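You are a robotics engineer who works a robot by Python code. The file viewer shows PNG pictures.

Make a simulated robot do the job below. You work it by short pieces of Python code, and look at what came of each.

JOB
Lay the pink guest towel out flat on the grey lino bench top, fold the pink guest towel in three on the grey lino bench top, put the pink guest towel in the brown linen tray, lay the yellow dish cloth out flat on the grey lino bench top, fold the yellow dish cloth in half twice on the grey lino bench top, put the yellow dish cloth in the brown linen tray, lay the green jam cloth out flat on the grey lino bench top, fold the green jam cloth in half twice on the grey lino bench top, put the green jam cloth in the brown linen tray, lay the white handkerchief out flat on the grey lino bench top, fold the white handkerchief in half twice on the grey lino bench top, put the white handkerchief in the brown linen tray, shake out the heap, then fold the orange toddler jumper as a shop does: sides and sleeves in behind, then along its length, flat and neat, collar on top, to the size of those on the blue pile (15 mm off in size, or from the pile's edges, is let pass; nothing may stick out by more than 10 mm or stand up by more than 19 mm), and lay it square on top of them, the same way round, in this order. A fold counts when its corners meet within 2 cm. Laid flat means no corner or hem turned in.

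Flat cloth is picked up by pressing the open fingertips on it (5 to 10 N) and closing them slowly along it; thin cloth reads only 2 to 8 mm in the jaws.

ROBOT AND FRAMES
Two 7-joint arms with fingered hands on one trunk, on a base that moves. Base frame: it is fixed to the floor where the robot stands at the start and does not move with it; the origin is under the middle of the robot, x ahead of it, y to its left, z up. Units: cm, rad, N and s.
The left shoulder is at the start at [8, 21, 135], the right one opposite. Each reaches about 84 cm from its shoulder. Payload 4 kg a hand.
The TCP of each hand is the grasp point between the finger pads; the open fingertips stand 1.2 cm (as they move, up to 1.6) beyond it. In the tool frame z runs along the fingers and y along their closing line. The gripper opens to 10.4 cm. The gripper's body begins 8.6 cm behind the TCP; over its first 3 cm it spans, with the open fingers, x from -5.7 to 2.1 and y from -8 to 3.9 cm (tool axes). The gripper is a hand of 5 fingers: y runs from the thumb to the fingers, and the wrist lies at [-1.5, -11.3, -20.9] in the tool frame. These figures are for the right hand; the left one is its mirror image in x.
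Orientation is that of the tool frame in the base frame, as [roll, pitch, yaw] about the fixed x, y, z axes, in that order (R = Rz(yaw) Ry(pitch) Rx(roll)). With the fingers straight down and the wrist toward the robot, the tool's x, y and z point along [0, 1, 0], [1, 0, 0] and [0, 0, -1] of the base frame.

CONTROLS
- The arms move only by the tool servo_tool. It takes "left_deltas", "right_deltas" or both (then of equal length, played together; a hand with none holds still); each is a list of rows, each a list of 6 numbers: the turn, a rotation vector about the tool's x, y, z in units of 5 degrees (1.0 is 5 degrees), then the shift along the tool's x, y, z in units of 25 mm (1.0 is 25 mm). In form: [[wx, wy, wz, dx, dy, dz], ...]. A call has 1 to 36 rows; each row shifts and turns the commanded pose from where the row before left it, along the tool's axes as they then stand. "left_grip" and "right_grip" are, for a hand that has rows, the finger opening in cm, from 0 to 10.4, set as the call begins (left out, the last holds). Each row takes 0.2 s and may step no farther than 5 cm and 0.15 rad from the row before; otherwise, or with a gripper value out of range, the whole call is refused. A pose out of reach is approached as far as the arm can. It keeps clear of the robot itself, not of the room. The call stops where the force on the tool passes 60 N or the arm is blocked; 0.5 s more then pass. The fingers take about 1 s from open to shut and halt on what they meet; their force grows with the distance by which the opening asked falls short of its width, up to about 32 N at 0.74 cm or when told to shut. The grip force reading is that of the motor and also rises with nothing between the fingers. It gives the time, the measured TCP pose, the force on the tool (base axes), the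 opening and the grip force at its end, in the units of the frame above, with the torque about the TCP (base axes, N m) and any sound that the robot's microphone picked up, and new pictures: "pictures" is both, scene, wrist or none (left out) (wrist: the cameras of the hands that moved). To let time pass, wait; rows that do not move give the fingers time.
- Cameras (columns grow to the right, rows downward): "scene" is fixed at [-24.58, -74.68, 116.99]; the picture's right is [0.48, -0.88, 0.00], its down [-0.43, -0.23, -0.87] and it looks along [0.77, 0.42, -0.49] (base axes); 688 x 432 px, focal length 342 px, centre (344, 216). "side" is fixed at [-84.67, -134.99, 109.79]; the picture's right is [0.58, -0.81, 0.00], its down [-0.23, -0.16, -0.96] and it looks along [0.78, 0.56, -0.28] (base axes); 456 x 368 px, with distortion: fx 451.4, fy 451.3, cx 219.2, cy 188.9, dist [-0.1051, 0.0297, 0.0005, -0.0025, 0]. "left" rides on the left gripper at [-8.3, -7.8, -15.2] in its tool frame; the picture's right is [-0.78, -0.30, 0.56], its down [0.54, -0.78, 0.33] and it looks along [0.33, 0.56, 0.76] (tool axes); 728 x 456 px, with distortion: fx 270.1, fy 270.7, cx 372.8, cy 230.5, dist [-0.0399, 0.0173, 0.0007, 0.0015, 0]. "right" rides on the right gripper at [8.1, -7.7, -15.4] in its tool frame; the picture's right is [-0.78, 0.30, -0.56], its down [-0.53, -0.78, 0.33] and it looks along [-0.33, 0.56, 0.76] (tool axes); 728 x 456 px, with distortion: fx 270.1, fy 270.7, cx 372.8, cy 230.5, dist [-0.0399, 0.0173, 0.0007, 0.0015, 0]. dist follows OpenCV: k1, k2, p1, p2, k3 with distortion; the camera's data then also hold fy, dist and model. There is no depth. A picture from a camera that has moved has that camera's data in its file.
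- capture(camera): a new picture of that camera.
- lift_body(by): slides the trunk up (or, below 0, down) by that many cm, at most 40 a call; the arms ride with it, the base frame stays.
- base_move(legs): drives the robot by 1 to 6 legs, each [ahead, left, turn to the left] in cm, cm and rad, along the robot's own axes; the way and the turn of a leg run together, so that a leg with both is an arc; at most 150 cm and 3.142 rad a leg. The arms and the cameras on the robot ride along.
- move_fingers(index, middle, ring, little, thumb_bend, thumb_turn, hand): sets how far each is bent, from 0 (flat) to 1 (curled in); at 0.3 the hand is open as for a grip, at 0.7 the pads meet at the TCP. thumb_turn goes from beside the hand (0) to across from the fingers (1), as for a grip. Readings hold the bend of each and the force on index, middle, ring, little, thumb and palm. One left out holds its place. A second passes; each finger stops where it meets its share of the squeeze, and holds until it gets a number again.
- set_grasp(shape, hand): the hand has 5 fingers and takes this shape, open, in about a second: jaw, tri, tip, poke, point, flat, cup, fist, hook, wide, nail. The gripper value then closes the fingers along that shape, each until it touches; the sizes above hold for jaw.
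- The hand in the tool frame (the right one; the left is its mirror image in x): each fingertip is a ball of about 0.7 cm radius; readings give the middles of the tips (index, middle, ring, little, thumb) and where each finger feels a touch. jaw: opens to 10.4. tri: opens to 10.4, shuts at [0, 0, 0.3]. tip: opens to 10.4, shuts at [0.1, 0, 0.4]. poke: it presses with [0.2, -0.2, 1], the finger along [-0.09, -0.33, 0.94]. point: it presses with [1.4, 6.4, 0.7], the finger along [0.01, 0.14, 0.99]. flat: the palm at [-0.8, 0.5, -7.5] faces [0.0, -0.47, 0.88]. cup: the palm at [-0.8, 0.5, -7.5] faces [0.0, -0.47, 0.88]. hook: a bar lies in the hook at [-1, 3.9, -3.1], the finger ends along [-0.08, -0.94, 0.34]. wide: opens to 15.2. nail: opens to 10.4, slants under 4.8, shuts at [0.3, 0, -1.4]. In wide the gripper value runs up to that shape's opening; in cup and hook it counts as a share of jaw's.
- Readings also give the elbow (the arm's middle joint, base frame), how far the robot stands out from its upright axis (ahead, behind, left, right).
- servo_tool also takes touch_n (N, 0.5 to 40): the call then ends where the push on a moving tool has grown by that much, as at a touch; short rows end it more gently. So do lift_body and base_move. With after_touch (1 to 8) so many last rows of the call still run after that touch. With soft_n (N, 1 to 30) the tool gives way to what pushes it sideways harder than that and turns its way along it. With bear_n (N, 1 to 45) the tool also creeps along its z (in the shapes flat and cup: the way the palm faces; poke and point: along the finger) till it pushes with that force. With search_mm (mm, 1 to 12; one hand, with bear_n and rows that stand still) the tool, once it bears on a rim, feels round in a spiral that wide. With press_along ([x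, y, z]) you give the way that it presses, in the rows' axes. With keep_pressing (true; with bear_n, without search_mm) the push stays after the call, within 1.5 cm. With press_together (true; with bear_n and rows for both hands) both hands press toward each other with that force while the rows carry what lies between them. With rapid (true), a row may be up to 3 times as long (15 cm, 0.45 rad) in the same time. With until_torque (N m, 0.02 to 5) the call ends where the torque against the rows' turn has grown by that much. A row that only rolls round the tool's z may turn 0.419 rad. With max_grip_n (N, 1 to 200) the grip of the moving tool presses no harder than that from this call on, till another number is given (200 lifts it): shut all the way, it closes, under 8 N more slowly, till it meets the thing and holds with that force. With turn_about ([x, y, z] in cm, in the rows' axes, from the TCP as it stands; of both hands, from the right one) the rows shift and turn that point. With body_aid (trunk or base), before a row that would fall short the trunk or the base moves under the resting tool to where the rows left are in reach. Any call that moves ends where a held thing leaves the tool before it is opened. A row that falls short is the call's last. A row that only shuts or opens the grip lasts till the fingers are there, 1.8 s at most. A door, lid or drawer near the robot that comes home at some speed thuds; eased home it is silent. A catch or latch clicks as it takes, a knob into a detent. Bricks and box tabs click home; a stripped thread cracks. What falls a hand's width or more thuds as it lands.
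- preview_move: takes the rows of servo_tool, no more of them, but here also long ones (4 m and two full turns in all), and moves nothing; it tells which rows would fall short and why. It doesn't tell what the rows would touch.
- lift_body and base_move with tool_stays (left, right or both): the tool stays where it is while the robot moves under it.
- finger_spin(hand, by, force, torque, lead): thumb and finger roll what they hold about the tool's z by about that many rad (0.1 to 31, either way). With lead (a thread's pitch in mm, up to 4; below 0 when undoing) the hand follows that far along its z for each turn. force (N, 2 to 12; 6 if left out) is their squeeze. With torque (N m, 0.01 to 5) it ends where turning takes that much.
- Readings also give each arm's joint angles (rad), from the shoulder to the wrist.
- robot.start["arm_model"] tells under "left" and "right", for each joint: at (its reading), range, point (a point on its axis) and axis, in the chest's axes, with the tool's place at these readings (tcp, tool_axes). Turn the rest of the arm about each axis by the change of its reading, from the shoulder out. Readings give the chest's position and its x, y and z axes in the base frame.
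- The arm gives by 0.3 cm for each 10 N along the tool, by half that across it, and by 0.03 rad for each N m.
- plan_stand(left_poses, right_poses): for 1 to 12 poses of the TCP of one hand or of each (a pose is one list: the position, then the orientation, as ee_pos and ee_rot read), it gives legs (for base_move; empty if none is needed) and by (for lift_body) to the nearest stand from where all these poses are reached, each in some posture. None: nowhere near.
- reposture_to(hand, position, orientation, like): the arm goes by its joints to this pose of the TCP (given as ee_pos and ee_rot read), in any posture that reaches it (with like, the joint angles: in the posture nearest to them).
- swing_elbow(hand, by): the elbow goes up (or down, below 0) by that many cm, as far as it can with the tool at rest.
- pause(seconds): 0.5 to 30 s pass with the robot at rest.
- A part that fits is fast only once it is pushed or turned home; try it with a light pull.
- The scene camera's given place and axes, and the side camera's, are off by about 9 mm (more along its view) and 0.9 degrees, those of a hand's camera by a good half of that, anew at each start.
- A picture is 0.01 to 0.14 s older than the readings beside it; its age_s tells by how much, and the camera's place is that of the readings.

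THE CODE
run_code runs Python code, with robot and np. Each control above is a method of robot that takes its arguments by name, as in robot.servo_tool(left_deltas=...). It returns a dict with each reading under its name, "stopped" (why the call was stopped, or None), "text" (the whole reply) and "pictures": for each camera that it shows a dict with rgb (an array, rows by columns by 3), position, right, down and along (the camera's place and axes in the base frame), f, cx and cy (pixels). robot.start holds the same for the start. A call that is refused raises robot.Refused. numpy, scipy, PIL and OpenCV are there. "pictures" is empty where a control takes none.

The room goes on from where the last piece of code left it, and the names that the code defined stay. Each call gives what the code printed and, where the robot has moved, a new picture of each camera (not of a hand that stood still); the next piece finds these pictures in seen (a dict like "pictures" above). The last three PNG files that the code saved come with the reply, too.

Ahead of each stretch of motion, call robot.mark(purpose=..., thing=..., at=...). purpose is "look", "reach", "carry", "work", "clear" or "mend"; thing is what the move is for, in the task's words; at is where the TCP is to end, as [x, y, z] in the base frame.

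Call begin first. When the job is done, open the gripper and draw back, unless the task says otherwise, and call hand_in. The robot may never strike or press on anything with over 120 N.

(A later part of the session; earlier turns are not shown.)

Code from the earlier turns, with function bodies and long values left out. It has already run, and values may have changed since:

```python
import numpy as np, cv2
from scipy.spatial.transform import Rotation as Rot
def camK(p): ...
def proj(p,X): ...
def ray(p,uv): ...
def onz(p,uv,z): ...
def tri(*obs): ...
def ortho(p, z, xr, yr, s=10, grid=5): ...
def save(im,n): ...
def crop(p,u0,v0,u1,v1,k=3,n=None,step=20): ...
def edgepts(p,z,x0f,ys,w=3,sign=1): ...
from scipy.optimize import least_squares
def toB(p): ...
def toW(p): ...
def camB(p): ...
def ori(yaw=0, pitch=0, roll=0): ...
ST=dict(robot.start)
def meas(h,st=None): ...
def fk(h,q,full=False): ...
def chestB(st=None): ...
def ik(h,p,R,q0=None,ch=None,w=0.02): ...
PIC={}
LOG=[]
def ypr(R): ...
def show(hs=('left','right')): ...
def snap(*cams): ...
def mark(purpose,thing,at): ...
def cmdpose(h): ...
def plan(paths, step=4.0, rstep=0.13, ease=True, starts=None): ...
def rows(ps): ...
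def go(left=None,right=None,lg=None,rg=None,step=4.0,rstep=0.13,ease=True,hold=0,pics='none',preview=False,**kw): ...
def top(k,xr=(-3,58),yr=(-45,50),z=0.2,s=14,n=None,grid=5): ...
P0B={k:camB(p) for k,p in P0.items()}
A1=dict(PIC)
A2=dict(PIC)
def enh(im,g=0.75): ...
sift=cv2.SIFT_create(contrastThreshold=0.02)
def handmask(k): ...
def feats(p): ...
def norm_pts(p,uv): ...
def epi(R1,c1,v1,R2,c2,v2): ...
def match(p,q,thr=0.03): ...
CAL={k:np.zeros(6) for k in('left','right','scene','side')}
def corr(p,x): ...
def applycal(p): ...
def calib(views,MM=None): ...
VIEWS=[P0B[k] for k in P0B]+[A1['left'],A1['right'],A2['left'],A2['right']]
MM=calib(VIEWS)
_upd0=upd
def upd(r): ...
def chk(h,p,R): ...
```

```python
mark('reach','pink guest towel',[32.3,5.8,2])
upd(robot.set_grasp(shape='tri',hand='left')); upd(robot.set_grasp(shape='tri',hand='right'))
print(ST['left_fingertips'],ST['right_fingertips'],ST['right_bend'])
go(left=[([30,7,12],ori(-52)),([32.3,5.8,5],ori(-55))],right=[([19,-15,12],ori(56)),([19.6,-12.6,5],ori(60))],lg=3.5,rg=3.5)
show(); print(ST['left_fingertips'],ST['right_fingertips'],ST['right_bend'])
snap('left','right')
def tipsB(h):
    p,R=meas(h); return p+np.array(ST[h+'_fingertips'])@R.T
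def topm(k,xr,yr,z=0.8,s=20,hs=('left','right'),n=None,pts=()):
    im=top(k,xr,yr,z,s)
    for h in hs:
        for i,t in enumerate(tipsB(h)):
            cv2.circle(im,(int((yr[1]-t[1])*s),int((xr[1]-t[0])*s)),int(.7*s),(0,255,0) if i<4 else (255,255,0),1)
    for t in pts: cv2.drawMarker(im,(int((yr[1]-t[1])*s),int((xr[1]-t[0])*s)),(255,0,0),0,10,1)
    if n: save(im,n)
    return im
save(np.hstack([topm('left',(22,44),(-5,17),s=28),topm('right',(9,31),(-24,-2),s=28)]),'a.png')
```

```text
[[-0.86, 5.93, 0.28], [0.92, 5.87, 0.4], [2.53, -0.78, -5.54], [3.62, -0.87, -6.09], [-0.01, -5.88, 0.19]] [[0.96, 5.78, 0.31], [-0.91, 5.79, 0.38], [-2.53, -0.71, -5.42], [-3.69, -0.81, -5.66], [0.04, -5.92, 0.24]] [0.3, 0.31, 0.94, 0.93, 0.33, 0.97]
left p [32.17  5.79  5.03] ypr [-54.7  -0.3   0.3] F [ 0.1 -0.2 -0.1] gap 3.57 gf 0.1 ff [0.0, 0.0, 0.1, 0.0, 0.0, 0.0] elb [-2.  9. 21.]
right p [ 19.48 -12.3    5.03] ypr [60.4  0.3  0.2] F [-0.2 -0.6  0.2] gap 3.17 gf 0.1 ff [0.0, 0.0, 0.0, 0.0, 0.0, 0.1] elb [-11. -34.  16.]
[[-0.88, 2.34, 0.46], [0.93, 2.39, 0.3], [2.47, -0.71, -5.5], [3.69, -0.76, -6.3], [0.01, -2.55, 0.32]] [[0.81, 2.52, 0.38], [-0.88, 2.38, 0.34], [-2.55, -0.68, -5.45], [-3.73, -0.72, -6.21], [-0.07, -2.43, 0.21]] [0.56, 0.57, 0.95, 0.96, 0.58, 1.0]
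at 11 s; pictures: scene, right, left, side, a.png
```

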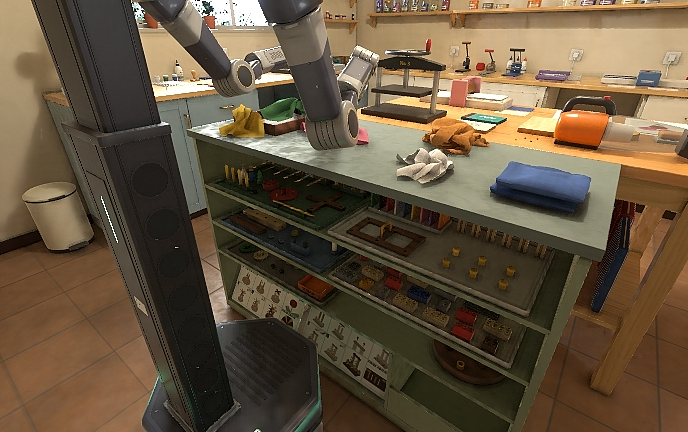

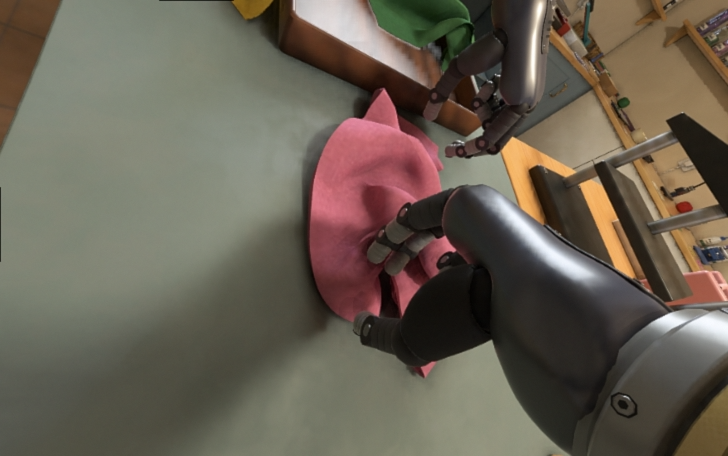

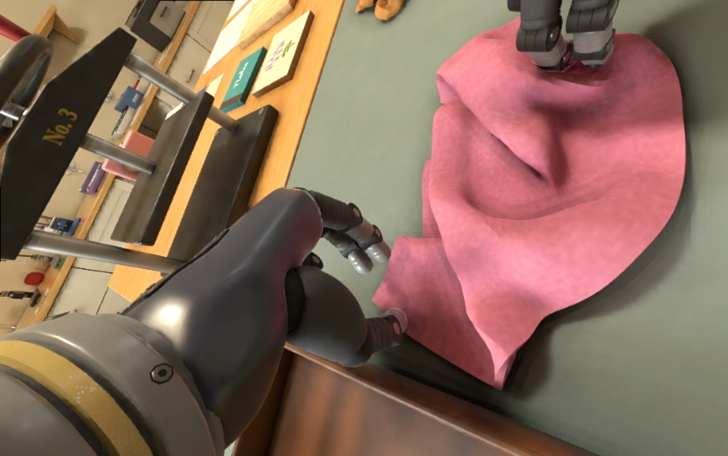

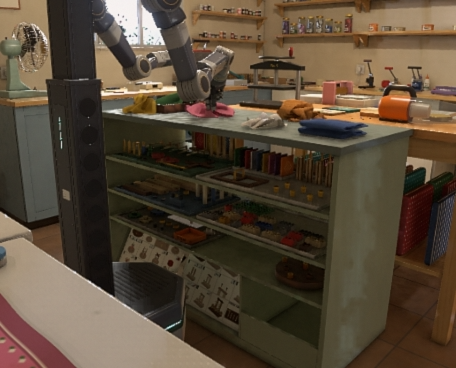

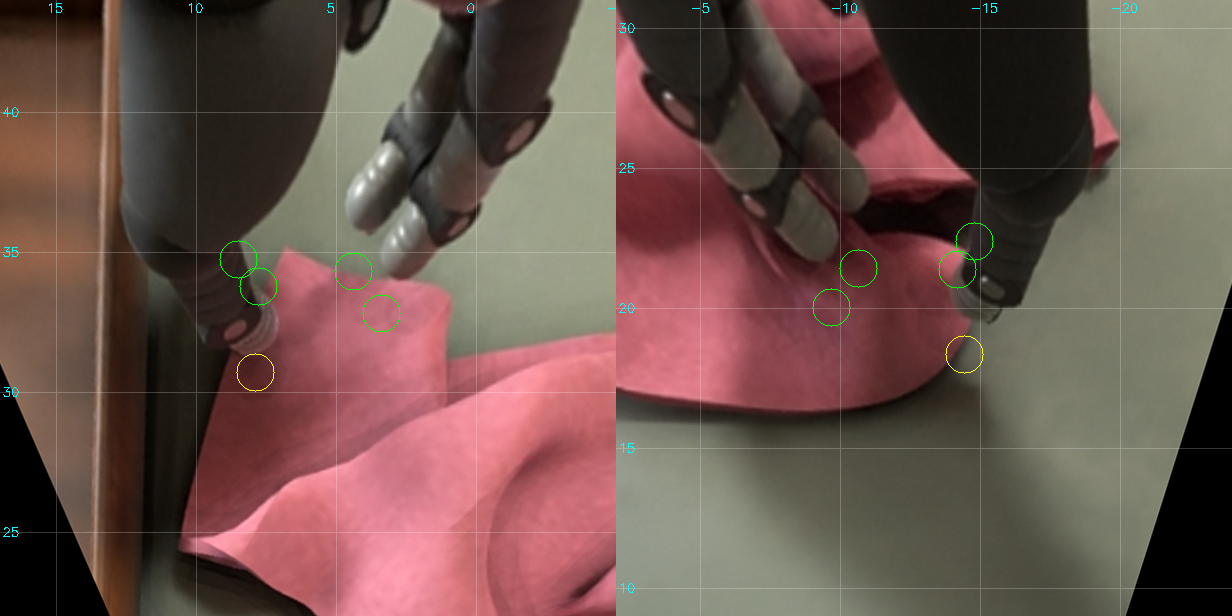

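```python
def still(hs,n,**kw):
    a={h+'_deltas':[[0.]*6]*n for h in hs}
    return upd(robot.servo_tool(**a,**kw))
go(left=[([32.4,5.8,2.3],ori(-55))],right=[([19.6,-12.7,2.3],ori(60))],step=1.5)
show()
r=still(['left','right'],4,bear_n=6); show(); print(r['text'][-300:])
r=still(['left','right'],6,bear_n=6,left_grip=0,right_grip=0,max_grip_n=7); show(); print(r['text'][-300:])
print(ST['left_fingertips'],ST['right_fingertips'])
```

```text
left p [32.47  5.73  2.42] ypr [-55.1   0.3  -0.3] F [-1.6 -0.8  3.4] gap 3.57 gf 0.1 ff [0.0, 0.0, 0.1, 0.0, 0.1, 0.0] elb [-2. 10. 22.]
right p [ 19.71 -12.61   2.75] ypr [59.9  0.3  0.1] F [-1.   2.   7.2] gap 3.45 gf 0.0 ff [0.0, 0.0, 0.0, 0.1, 0.0, 0.0] elb [-12. -34.  16.]
left p [32.47  5.69  2.4 ] ypr [-55.1   0.4  -0.3] F [-0.3 -0.6  5.6] gap 3.32 gf 0.1 ff [0.1, 0.0, 0.0, 0.0, 0.0, 0.0] elb [-2.  9. 21.]
right p [ 19.62 -12.55   2.8 ] ypr [59.9  0.3  0.1] F [-0.2  0.8  5.5] gap 3.35 gf 0.0 ff [0.1, 0.0, 0.0, 0.0, 0.0, 0.0] elb [-12. -34.  16.]
s allow a turn about the tool's z of: [3.316, -1.92]
trunk travel left (down, up): [-66.5, 17.5]
robot x, y, heading: [19.2, -13.6, -0.145]
stands out: [69.0, 27.0, 32.5, 29.4]
chest position: [19.39, -13.53, 129.02]
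chest axes: [[0.9896, -0.1436, -0.0003], [0.1436, 0.9896, 0.0], [0.0003, 0.0, 1.0]]
left p [32.64  5.79  2.42] ypr [-55.    0.3  -0.3] F [0.1 0.3 6.4] gap 0.01 gf 7.4 ff [0.1, 0.1, 0.0, 0.1, 0.1, 0.0] elb [-2.  9. 21.]
right p [ 19.79 -12.7    2.75] ypr [59.7 -0.1  0. ] F [-0.8 -0.2  5. ] gap 0.01 gf 7.1 ff [0.1, 0.1, 0.1, 0.0, 0.0, 0.0] elb [-12. -34.  16.]
a turn about the tool's z of: [3.316, -1.92]
trunk travel left (down, up): [-66.5, 17.5]
robot x, y, heading: [19.19, -13.6, -0.145]
stands out: [69.0, 27.0, 32.5, 29.4]
chest position: [19.41, -13.55, 129.02]
chest axes: [[0.9896, -0.1436, -0.0005], [0.1436, 0.9896, 0.0001], [0.0005, -0.0002, 1.0]]
[[-0.86, 0.09, 0.44], [0.94, 0.43, 0.34], [2.47, -0.73, -6.01], [3.58, -0.77, -6.57], [0.02, -1.36, 0.37]] [[0.89, -0.03, 0.47], [-0.92, 0.15, 0.43], [-2.55, -0.74, -5.95], [-3.58, -0.84, -6.61], [-0.02, -0.11, 0.42]]
at 15 s; pictures: scene, right, left, side
```

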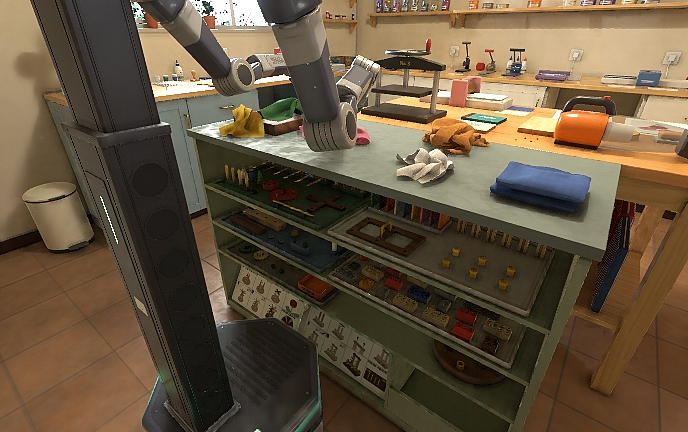

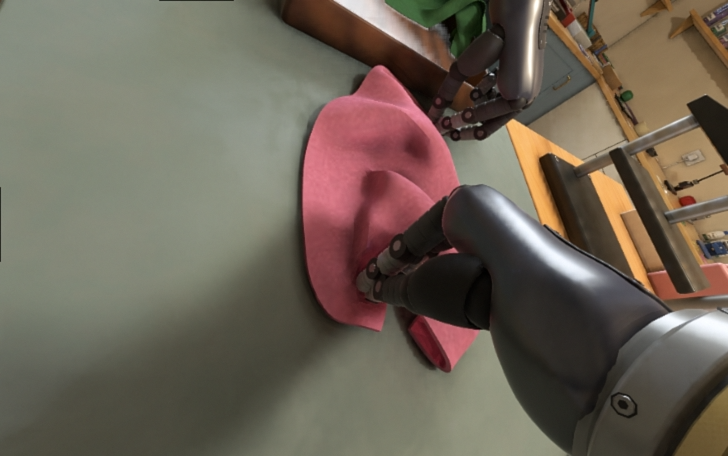

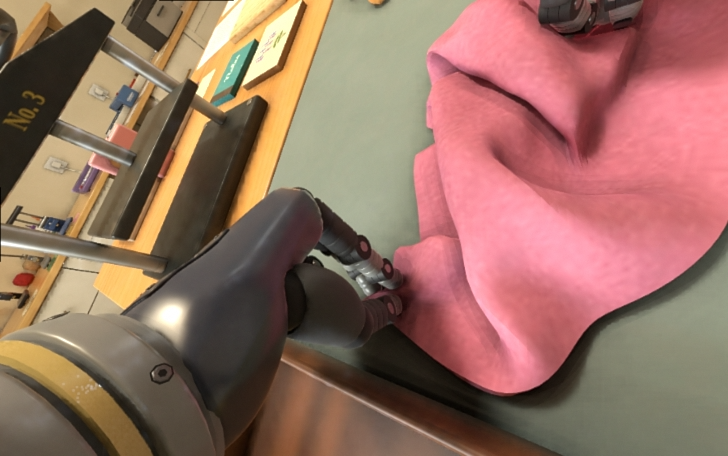

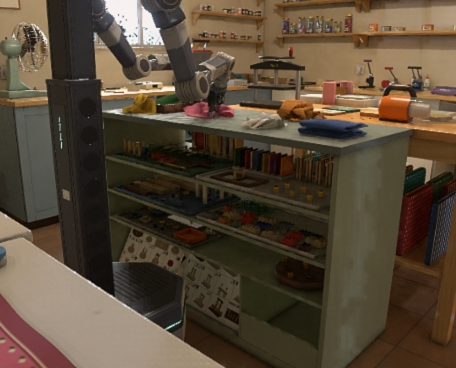

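```python
snap('left','right')
save(enh(np.hstack([crop(PIC['left'],330,210,490,370,5),crop(PIC['right'],300,210,460,370,5)]),0.65),'a.png')
print(ST['left_bend'],ST['right_bend']); print(r['text'])
```

```text
[0.7, 0.7, 0.98, 0.99, 0.68, 1.0] [0.71, 0.71, 0.98, 0.99, 0.32, 1.0]
time_s: 15.2
left_ee_pos: [83.71, -6.17, 87.42]
left_ee_rot: [3.137, 0.006, 0.468]
left_wrist_force: [0.1, 0.3, 6.4]
left_mean force: [0.27, -0.75, 6.2]
left_moment: [0.03, 0.05, 0.05]
left_finger_gap: 0.01
left_grasp_force: 7.4
left_shape: tri
left_bend: [0.7, 0.7, 0.98, 0.99, 0.68, 1.0]
left_finger forces: [0.1, 0.1, 0.0, 0.1, 0.1, 0.0]
left_fingertips: [[-0.86, 0.09, 0.44], [0.94, 0.43, 0.34], [2.47, -0.73, -6.01], [3.58, -0.77, -6.57], [0.02, -1.36, 0.37]]
left_joint angles: [-0.014, 0.792, 0.314, 0.796, 0.389, -1.328, -1.246]
left_elbow: [50.0, 2.18, 106.36]
right_ee_pos: [68.36, -22.65, 87.75]
right_ee_rot: [-3.139, 0.0, 2.471]
right_wrist_force: [-0.8, -0.1, 5.0]
right_mean force: [0.75, 0.98, 5.72]
right_moment: [-0.01, -0.02, -0.05]
right_finger_gap: 0.01
right_grasp_force: 7.1
right_shape: tri
right_bend: [0.71, 0.71, 0.98, 0.99, 0.32, 1.0]
right_finger forces: [0.1, 0.1, 0.1, 0.0, 0.0, 0.0]
right_fingertips: [[0.89, -0.03, 0.47], [-0.92, 0.15, 0.43], [-2.55, -0.74, -5.95], [-3.58, -0.84, -6.61], [-0.02, -0.11, 0.42]]
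right_joint angles: [0.131, 0.419, -0.492, 1.396, 0.604, -1.264, -0.705]
right_elbow: [34.12, -39.1, 100.87]
left joints allow a turn about the tool's z of: [0.524, -2.618]
right joints allow a turn about the tool's z of: [3.316, -1.92]
trunk travel left (down, up): [-66.5, 17.5]
robot x, y, heading: [19.19, -13.6, -0.145]
stands out: [69.0, 27.0, 32.5, 29.4]
chest position: [19.41, -13.55, 129.02]
chest axes: [[0.9896, -0.1436, -0.0005], [0.1436, 0.9896, 0.0001], [0.0005, -0.0002, 1.0]]
at 15 s; pictures: a.png
```

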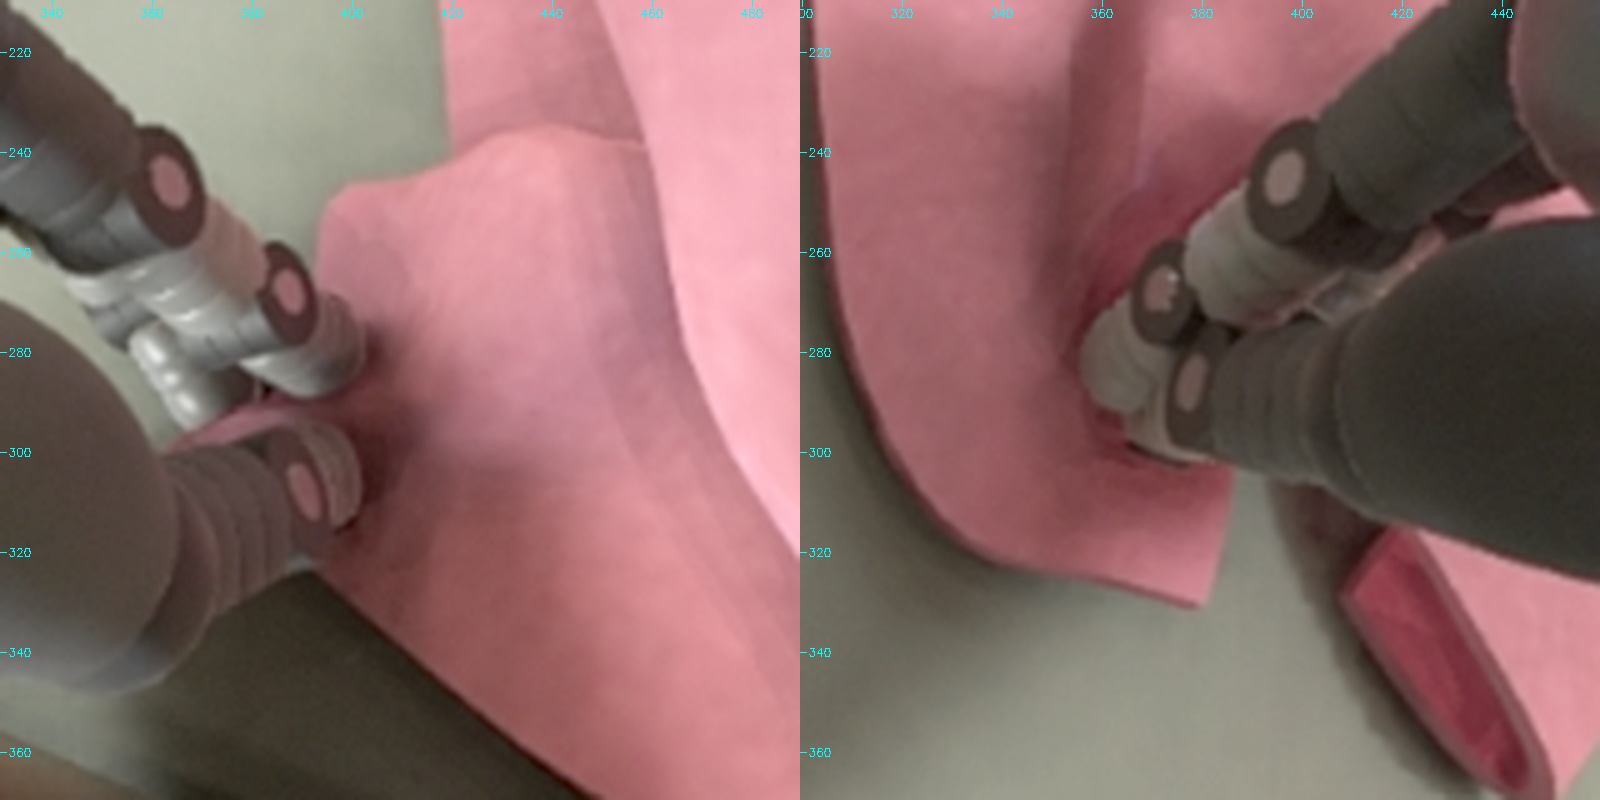

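```python
print(onz(PIC['right'],(379,331),0.9),onz(PIC['right'],(408,328),0.9))
topm('right',(8,32),(-28,0),s=32,z=0.9,n='a.png');
```

```text
[ 20.34042449 -16.14625973   0.9       ] [ 23.09428607 -16.28454168   0.9       ]
at 15 s; pictures: a.png
```

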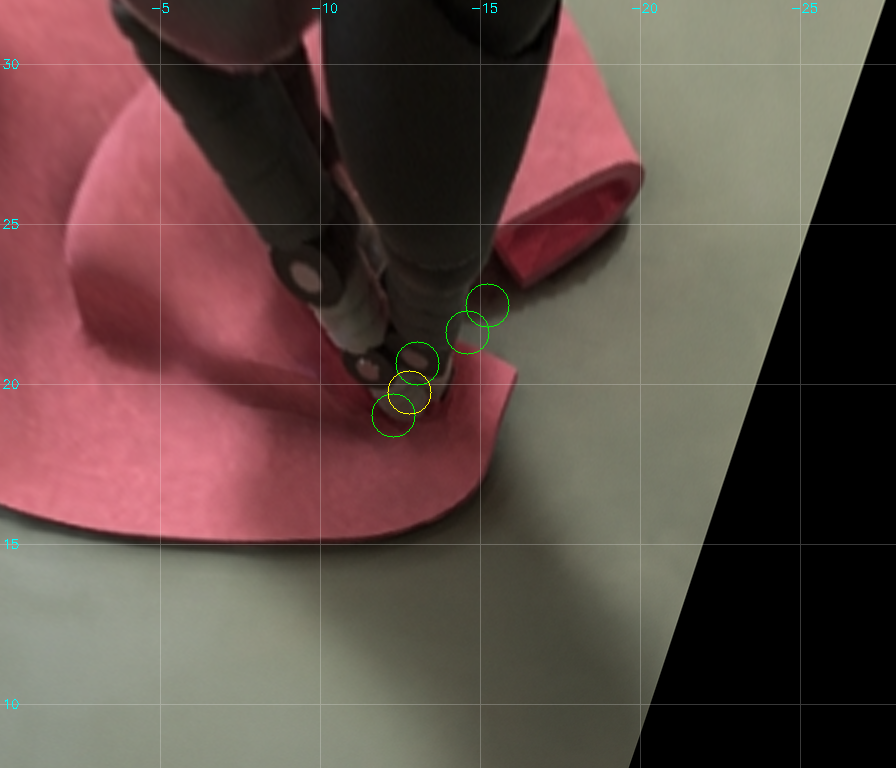

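```python
mark('mend','pink guest towel',[18.7,-14.0,2.3])
go(right=[([19.4,-13.2,4.8],ori(66,2)),([18.7,-14.0,4.2],ori(72,4)),([18.7,-14.0,2.5],ori(72,4))],rg=3.8,step=1.2)
r=still(['right'],4,bear_n=7); show(['right']); snap('right'); i1=crop(PIC['right'],300,210,460,370,5)
r=still(['right'],6,bear_n=7,right_grip=0,max_grip_n=7); show(['right']); print(ST['right_fingertips'])
snap('right'); save(enh(np.hstack([i1,crop(PIC['right'],300,210,460,370,5)]),0.65),'a.png')
```

```text
right p [ 18.57 -14.14   2.54] ypr [72.1  4.5 -0.4] F [-0.1 -0.9  7. ] gap 3.74 gf 0.0 ff [0.0, 0.1, 0.0, 0.0, 0.0, 0.0] elb [-12. -34.  16.]
right p [ 18.61 -14.19   2.59] ypr [72.1  4.  -0.4] F [-1.  -1.4  7.2] gap 0.0 gf 7.0 ff [0.1, 0.0, 0.0, 0.0, 0.1, 0.0] elb [-12. -34.  16.]
[[0.9, 0.09, 0.46], [-0.74, -0.03, 0.38], [-2.5, -0.64, -5.77], [-3.54, -0.76, -6.37], [0.02, -0.26, 0.43]]
at 21 s; pictures: scene, right, side, a.png
```

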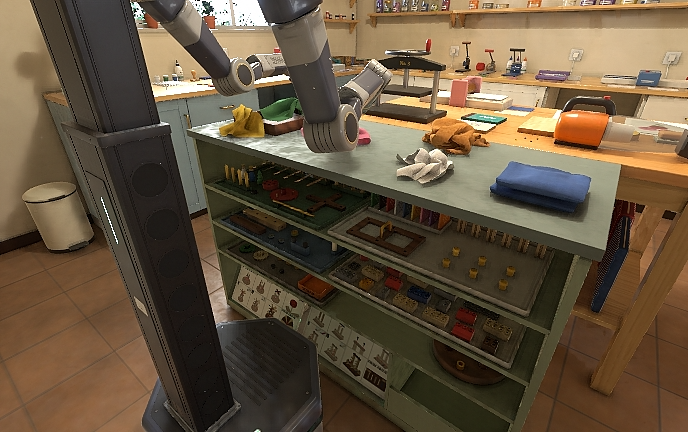

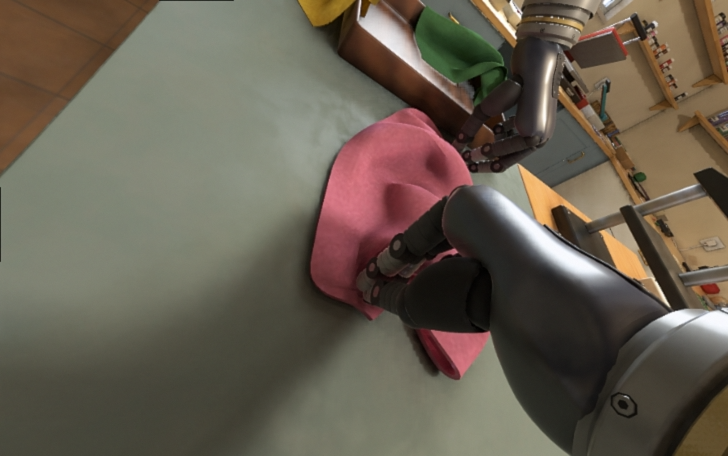

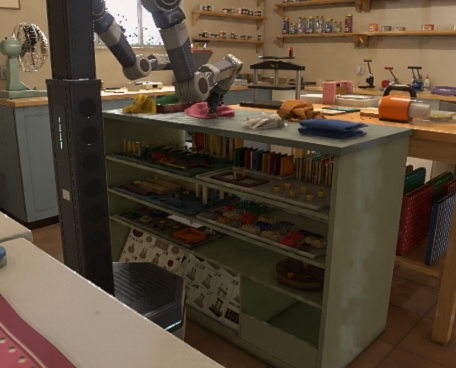

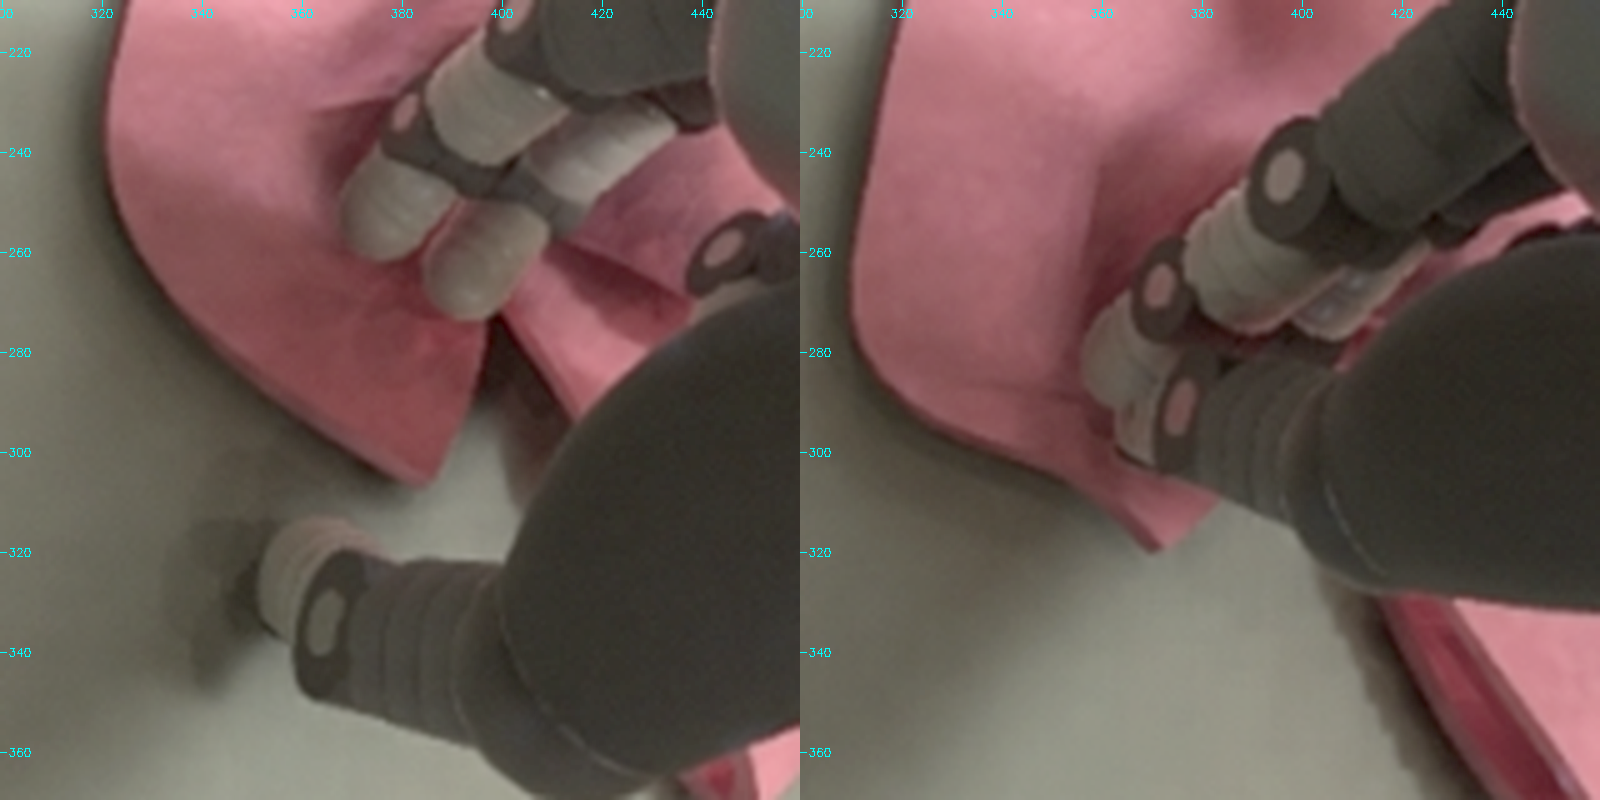

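```python
p,R=cmdpose('right')
mark('mend','pink guest towel',[14,-19,2.4])
r=go(right=[([14.0,-19.0,p[2]],ori(60,0))],step=1.0,bear_n=4,hold=2); show(['right'])
go(right=[([14.3,-18.5,5.5],ori(55,0))],rg=3.5,step=1.5); show(['right'])
snap('right'); topm('right',(4,36),(-32,6),s=28,z=0.9,n='a.png');
```

```text
right p [ 14.06 -18.71   2.73] ypr [59.7 -0.   0.2] F [2.4 1.3 4.9] gap 0.0 gf 7.1 ff [0.0, 0.0, 0.1, 0.0, 0.0, 0.0] elb [-19. -34.  14.]
right p [ 14.17 -18.67   5.38] ypr [55.5 -0.   0.1] F [ 0.4 -0.4 -0.5] gap 3.43 gf 0.0 ff [0.0, 0.1, 0.0, 0.0, 0.1, 0.1] elb [-18. -34.  14.]
at 24 s; pictures: scene, right, side, a.png
```

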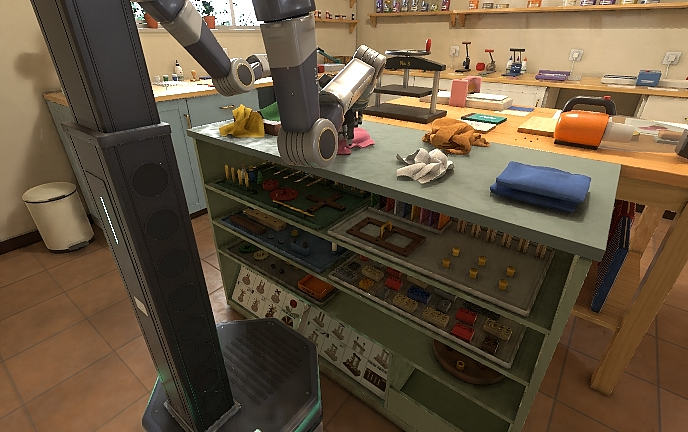

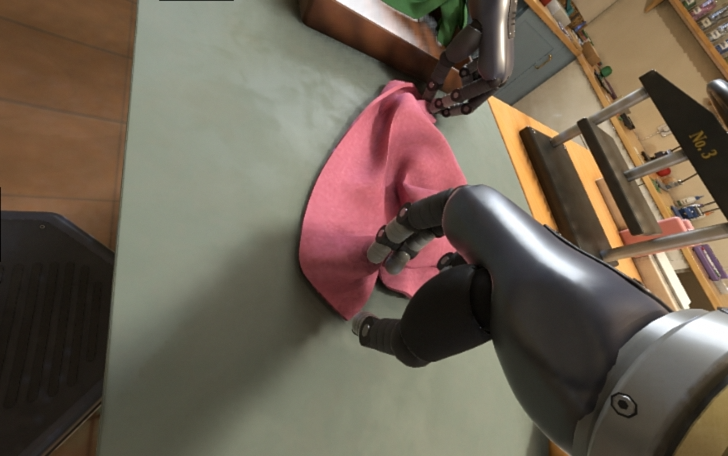

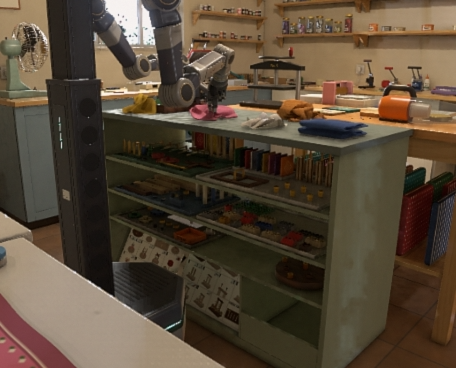

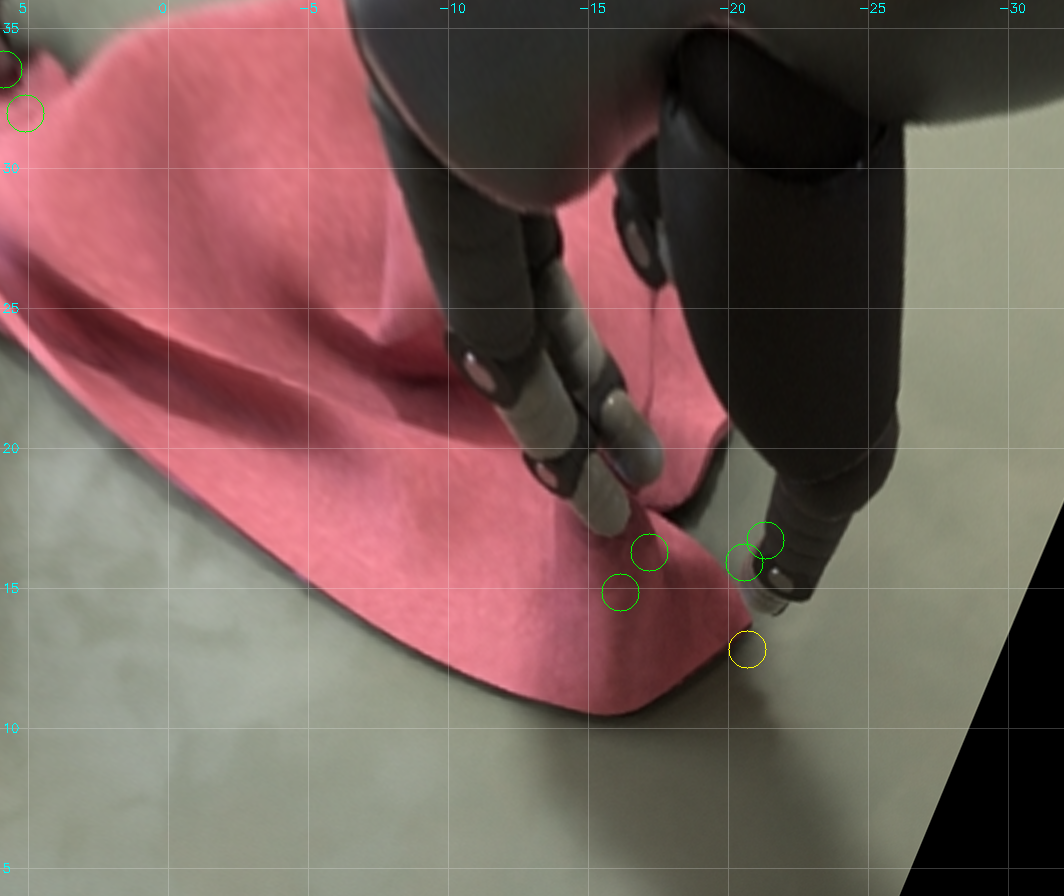

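```python
mark('reach','pink guest towel',[13.3,-16.3,2.5])
go(right=[([13.3,-16.3,4.6],ori(78,0)),([13.3,-16.3,2.6],ori(80,0))],step=1.5)
r=still(['right'],4,bear_n=7); show(['right']); snap('right'); i1=crop(PIC['right'],300,210,460,370,5); print(ST['right_fingertips'])
r=still(['right'],6,bear_n=7,right_grip=0,max_grip_n=7); show(['right']); print(ST['right_fingertips'])
snap('right'); save(enh(np.hstack([i1,crop(PIC['right'],300,210,460,370,5)]),0.65),'a.png')
```

```text
right p [ 13.44 -16.26   2.44] ypr [79.9  0.  -0.1] F [-0.3  0.9  4.5] gap 3.54 gf 5.3 ff [0.1, 0.0, 0.1, 0.1, 0.0, 0.0] elb [-15. -35.  15.]
[[0.84, 2.33, 0.32], [-0.68, 2.33, 0.26], [-2.49, -0.71, -5.54], [-3.54, -0.77, -6.33], [0.02, -2.32, 0.19]]
right p [ 13.5  -16.06   2.19] ypr [79.7  0.   0.1] F [0.8 0.8 6.7] gap 1.74 gf 7.7 ff [0.0, 0.0, 0.1, 0.0, 0.1, 0.0] elb [-15. -35.  15.]
[[0.96, 1.3, 0.32], [-0.79, 1.17, 0.2], [-2.53, -0.52, -6.49], [-3.69, -0.57, -6.96], [0.15, -0.85, 0.09]]
at 29 s; pictures: scene, right, side, a.png
```

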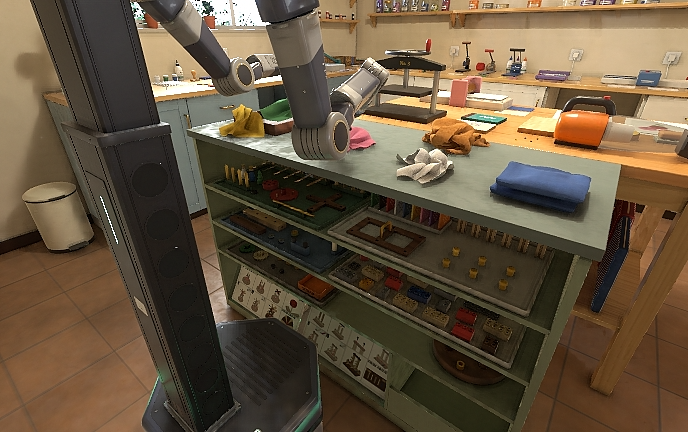

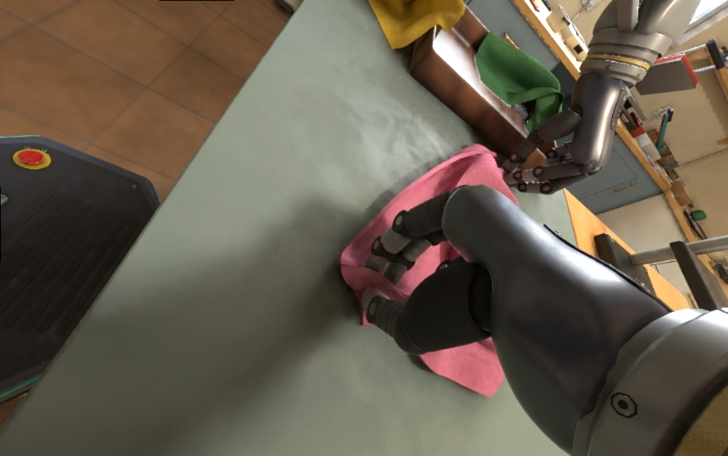

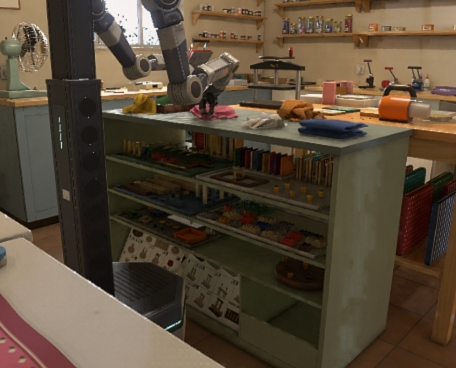

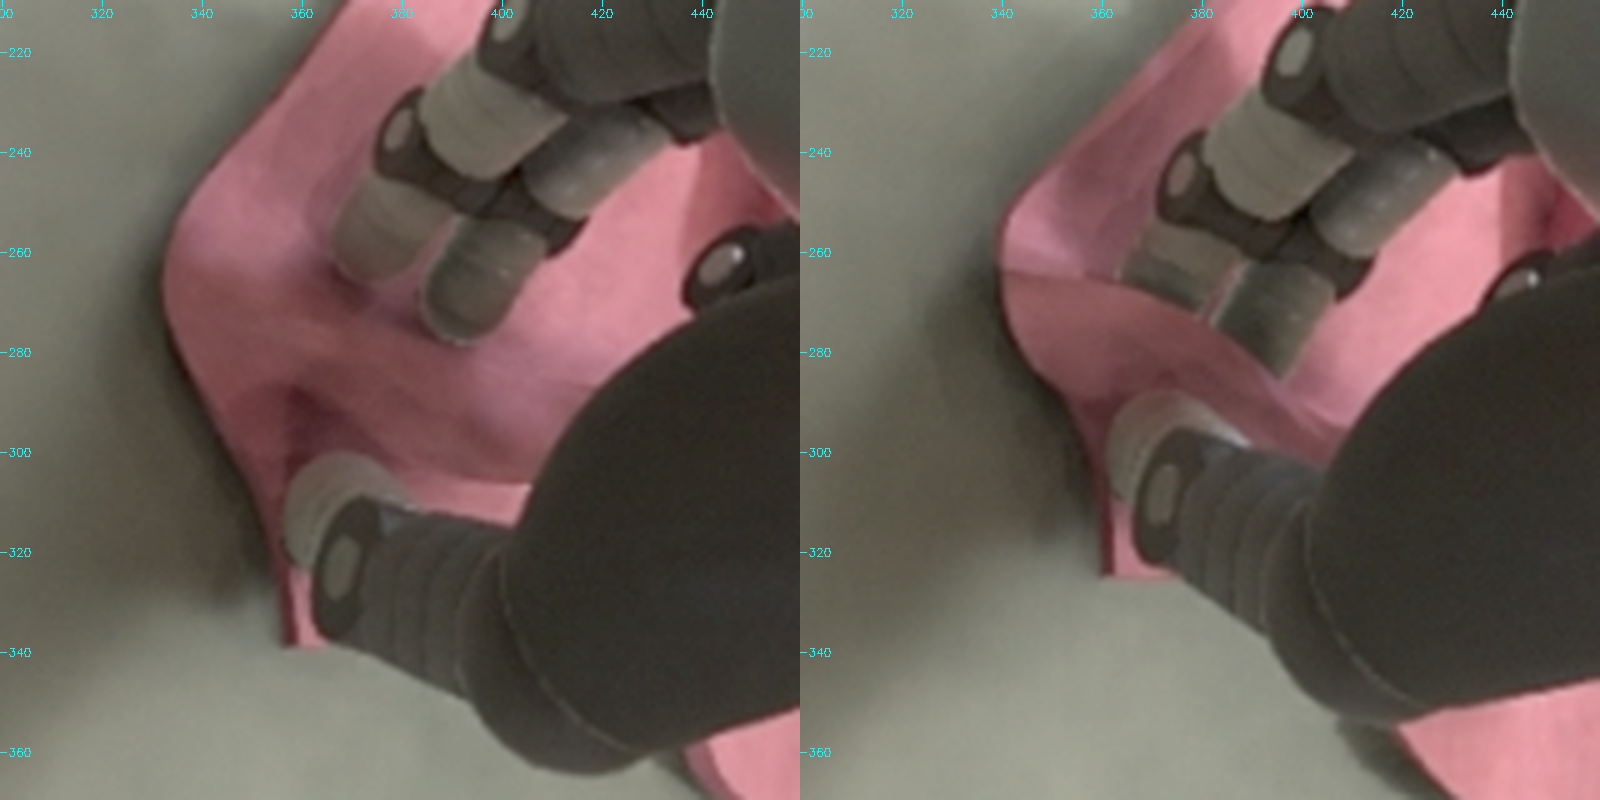

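```python
r=still(['left','right'],3,left_grip=0,right_grip=0,max_grip_n=18); show(); print(ST['left_fingertips'][:2],ST['left_fingertips'][4],ST['right_fingertips'][:2],ST['right_fingertips'][4])
mark('work','pink guest towel',[20,-24,14])
go(left=[([32,5.5,7],ori(-52)),([30,5,15],ori(-35))],right=[([14,-17,7],ori(78)),([20,-24,15],ori(55))],step=2.5); show()
print(ST['left_fingertips'][:2],ST['left_fingertips'][4],ST['right_fingertips'][:2],ST['right_fingertips'][4])
```

```text
left p [32.63  5.82  2.47] ypr [-55.1   0.3  -0.3] F [-0.1 -0.3  6.1] gap 0.01 gf 18.3 ff [0.1, 0.1, 0.0, 0.1, 0.1, 0.0] elb [-2.  9. 22.]
right p [ 13.39 -16.08   2.42] ypr [79.7  0.1 -0.1] F [0.1 1.9 9.1] gap 0.9 gf 18.0 ff [0.1, 0.0, 0.0, 0.1, 0.1, 0.1] elb [-15. -35.  15.]
[[-1.13, -0.01, 0.32], [0.62, 0.57, 0.52]] [-0.11, -1.37, 0.37] [[0.8, 1.01, 0.28], [-0.93, 1.04, 0.34]] [0.02, -0.65, 0.14]
left p [30.02  5.   15.03] ypr [-35.    0.1   0.1] F [ 0.4 -0.6  0.1] gap 0.01 gf 17.8 ff [0.0, 0.1, 0.1, 0.0, 0.0, 0.1] elb [-4.  7. 20.]
right p [ 19.94 -24.04  14.85] ypr [55.5 -0.3  0.1] F [ 0.1  0.1 -0.2] gap 0.43 gf 17.9 ff [0.0, 0.0, 0.1, 0.0, 0.0, 0.0] elb [ -9. -37.  17.]
[[-1.13, -0.05, 0.35], [0.57, 0.36, 0.51]] [0.12, -1.14, 0.35] [[0.92, 0.92, 0.42], [-0.86, 0.96, 0.36]] [-0.03, -0.84, 0.19]
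at 33 s; pictures: scene, right, left, side
```

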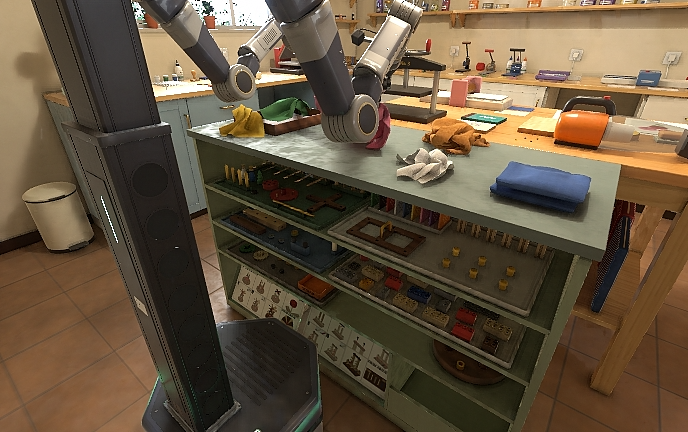

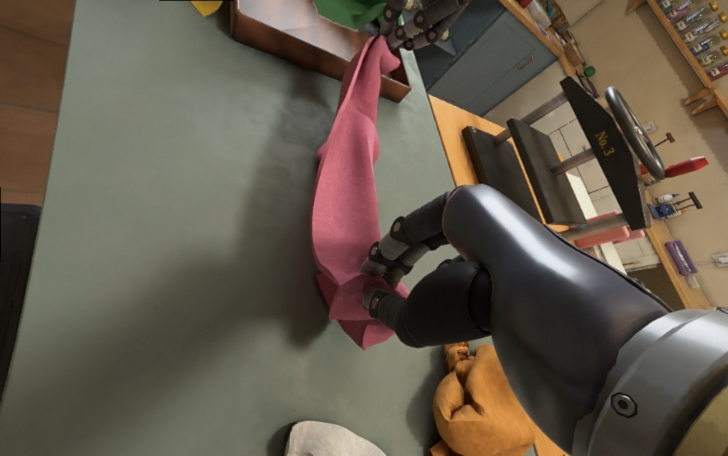

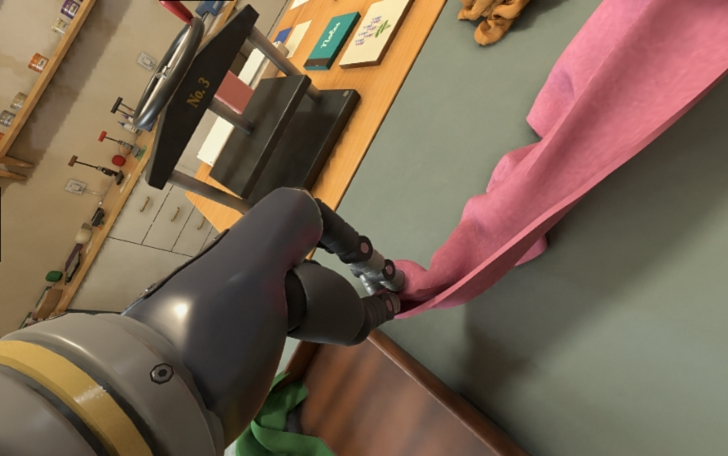

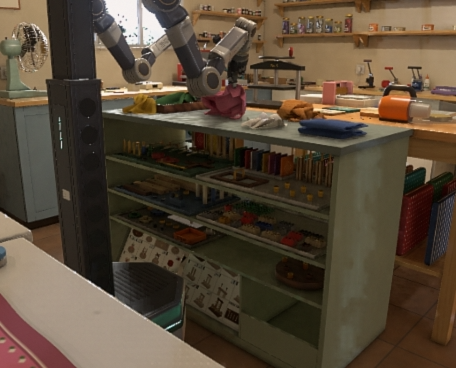

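```python
for pit in (0,20,35):
    chk('left',[34,5,30],ori(-10,pit)); chk('right',[34,-27,30],ori(45,pit))
mark('work','pink guest towel',[33,-27,30])
go(left=[([33,5,30],ori(-5,15))],right=[([33,-27,30],ori(45,15))],step=3); show()
snap('scene','side'); save(np.hstack([crop(PIC['scene'],300,0,460,160,4),crop(PIC['side'],170,0,298,128,5)]),'a.png')
```

```text
left [34  5 30] [-10.  -0.   0.] err 0.0 elbow [ 3.  5. 28.] q [-0.19  1.1   0.23  1.29 -0.11 -1.72 -0.22]
right [ 34 -27  30] [45. -0.  0.] err 0.0 elbow [  4. -38.  31.] q [ 0.22  1.19 -0.25  1.06  0.71 -1.7  -0.56]
left [34  5 30] [-10.  20.   0.] err 0.0 elbow [-2.  5. 23.] q [-0.26  0.84  0.32  1.61 -0.02 -1.44 -0.27]
right [ 34 -27  30] [45. 20. -0.] err 0.0 elbow [  1. -38.  25.] q [ 0.29  0.97 -0.14  1.3   0.87 -1.51 -0.66]
left [34  5 30] [-10.  35.   0.] err 0.0 elbow [-7.  5. 19.] q [-0.31  0.64  0.39  1.75  0.11 -1.13 -0.32]
right [ 34 -27  30] [45. 35.  0.] err 0.0 elbow [ -3. -38.  22.] q [ 0.3   0.8  -0.05  1.38  1.04 -1.34 -0.8 ]
left p [32.87  4.89 29.83] ypr [-5.2 15.   0.4] F [0.2 0.3 0.1] gap 0.01 gf 18.1 ff [0.0, 0.1, 0.0, 0.0, 0.1, 0.0] elb [-1.  4. 23.]
right p [ 32.98 -26.98  29.99] ypr [44.6 15.1  0.1] F [-0.2  0.8 -0.8] gap 0.38 gf 17.9 ff [0.1, 0.0, 0.0, 0.1, 0.0, 0.0] elb [  1. -39.  26.]
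at 37 s; pictures: scene, right, left, side, a.png
```

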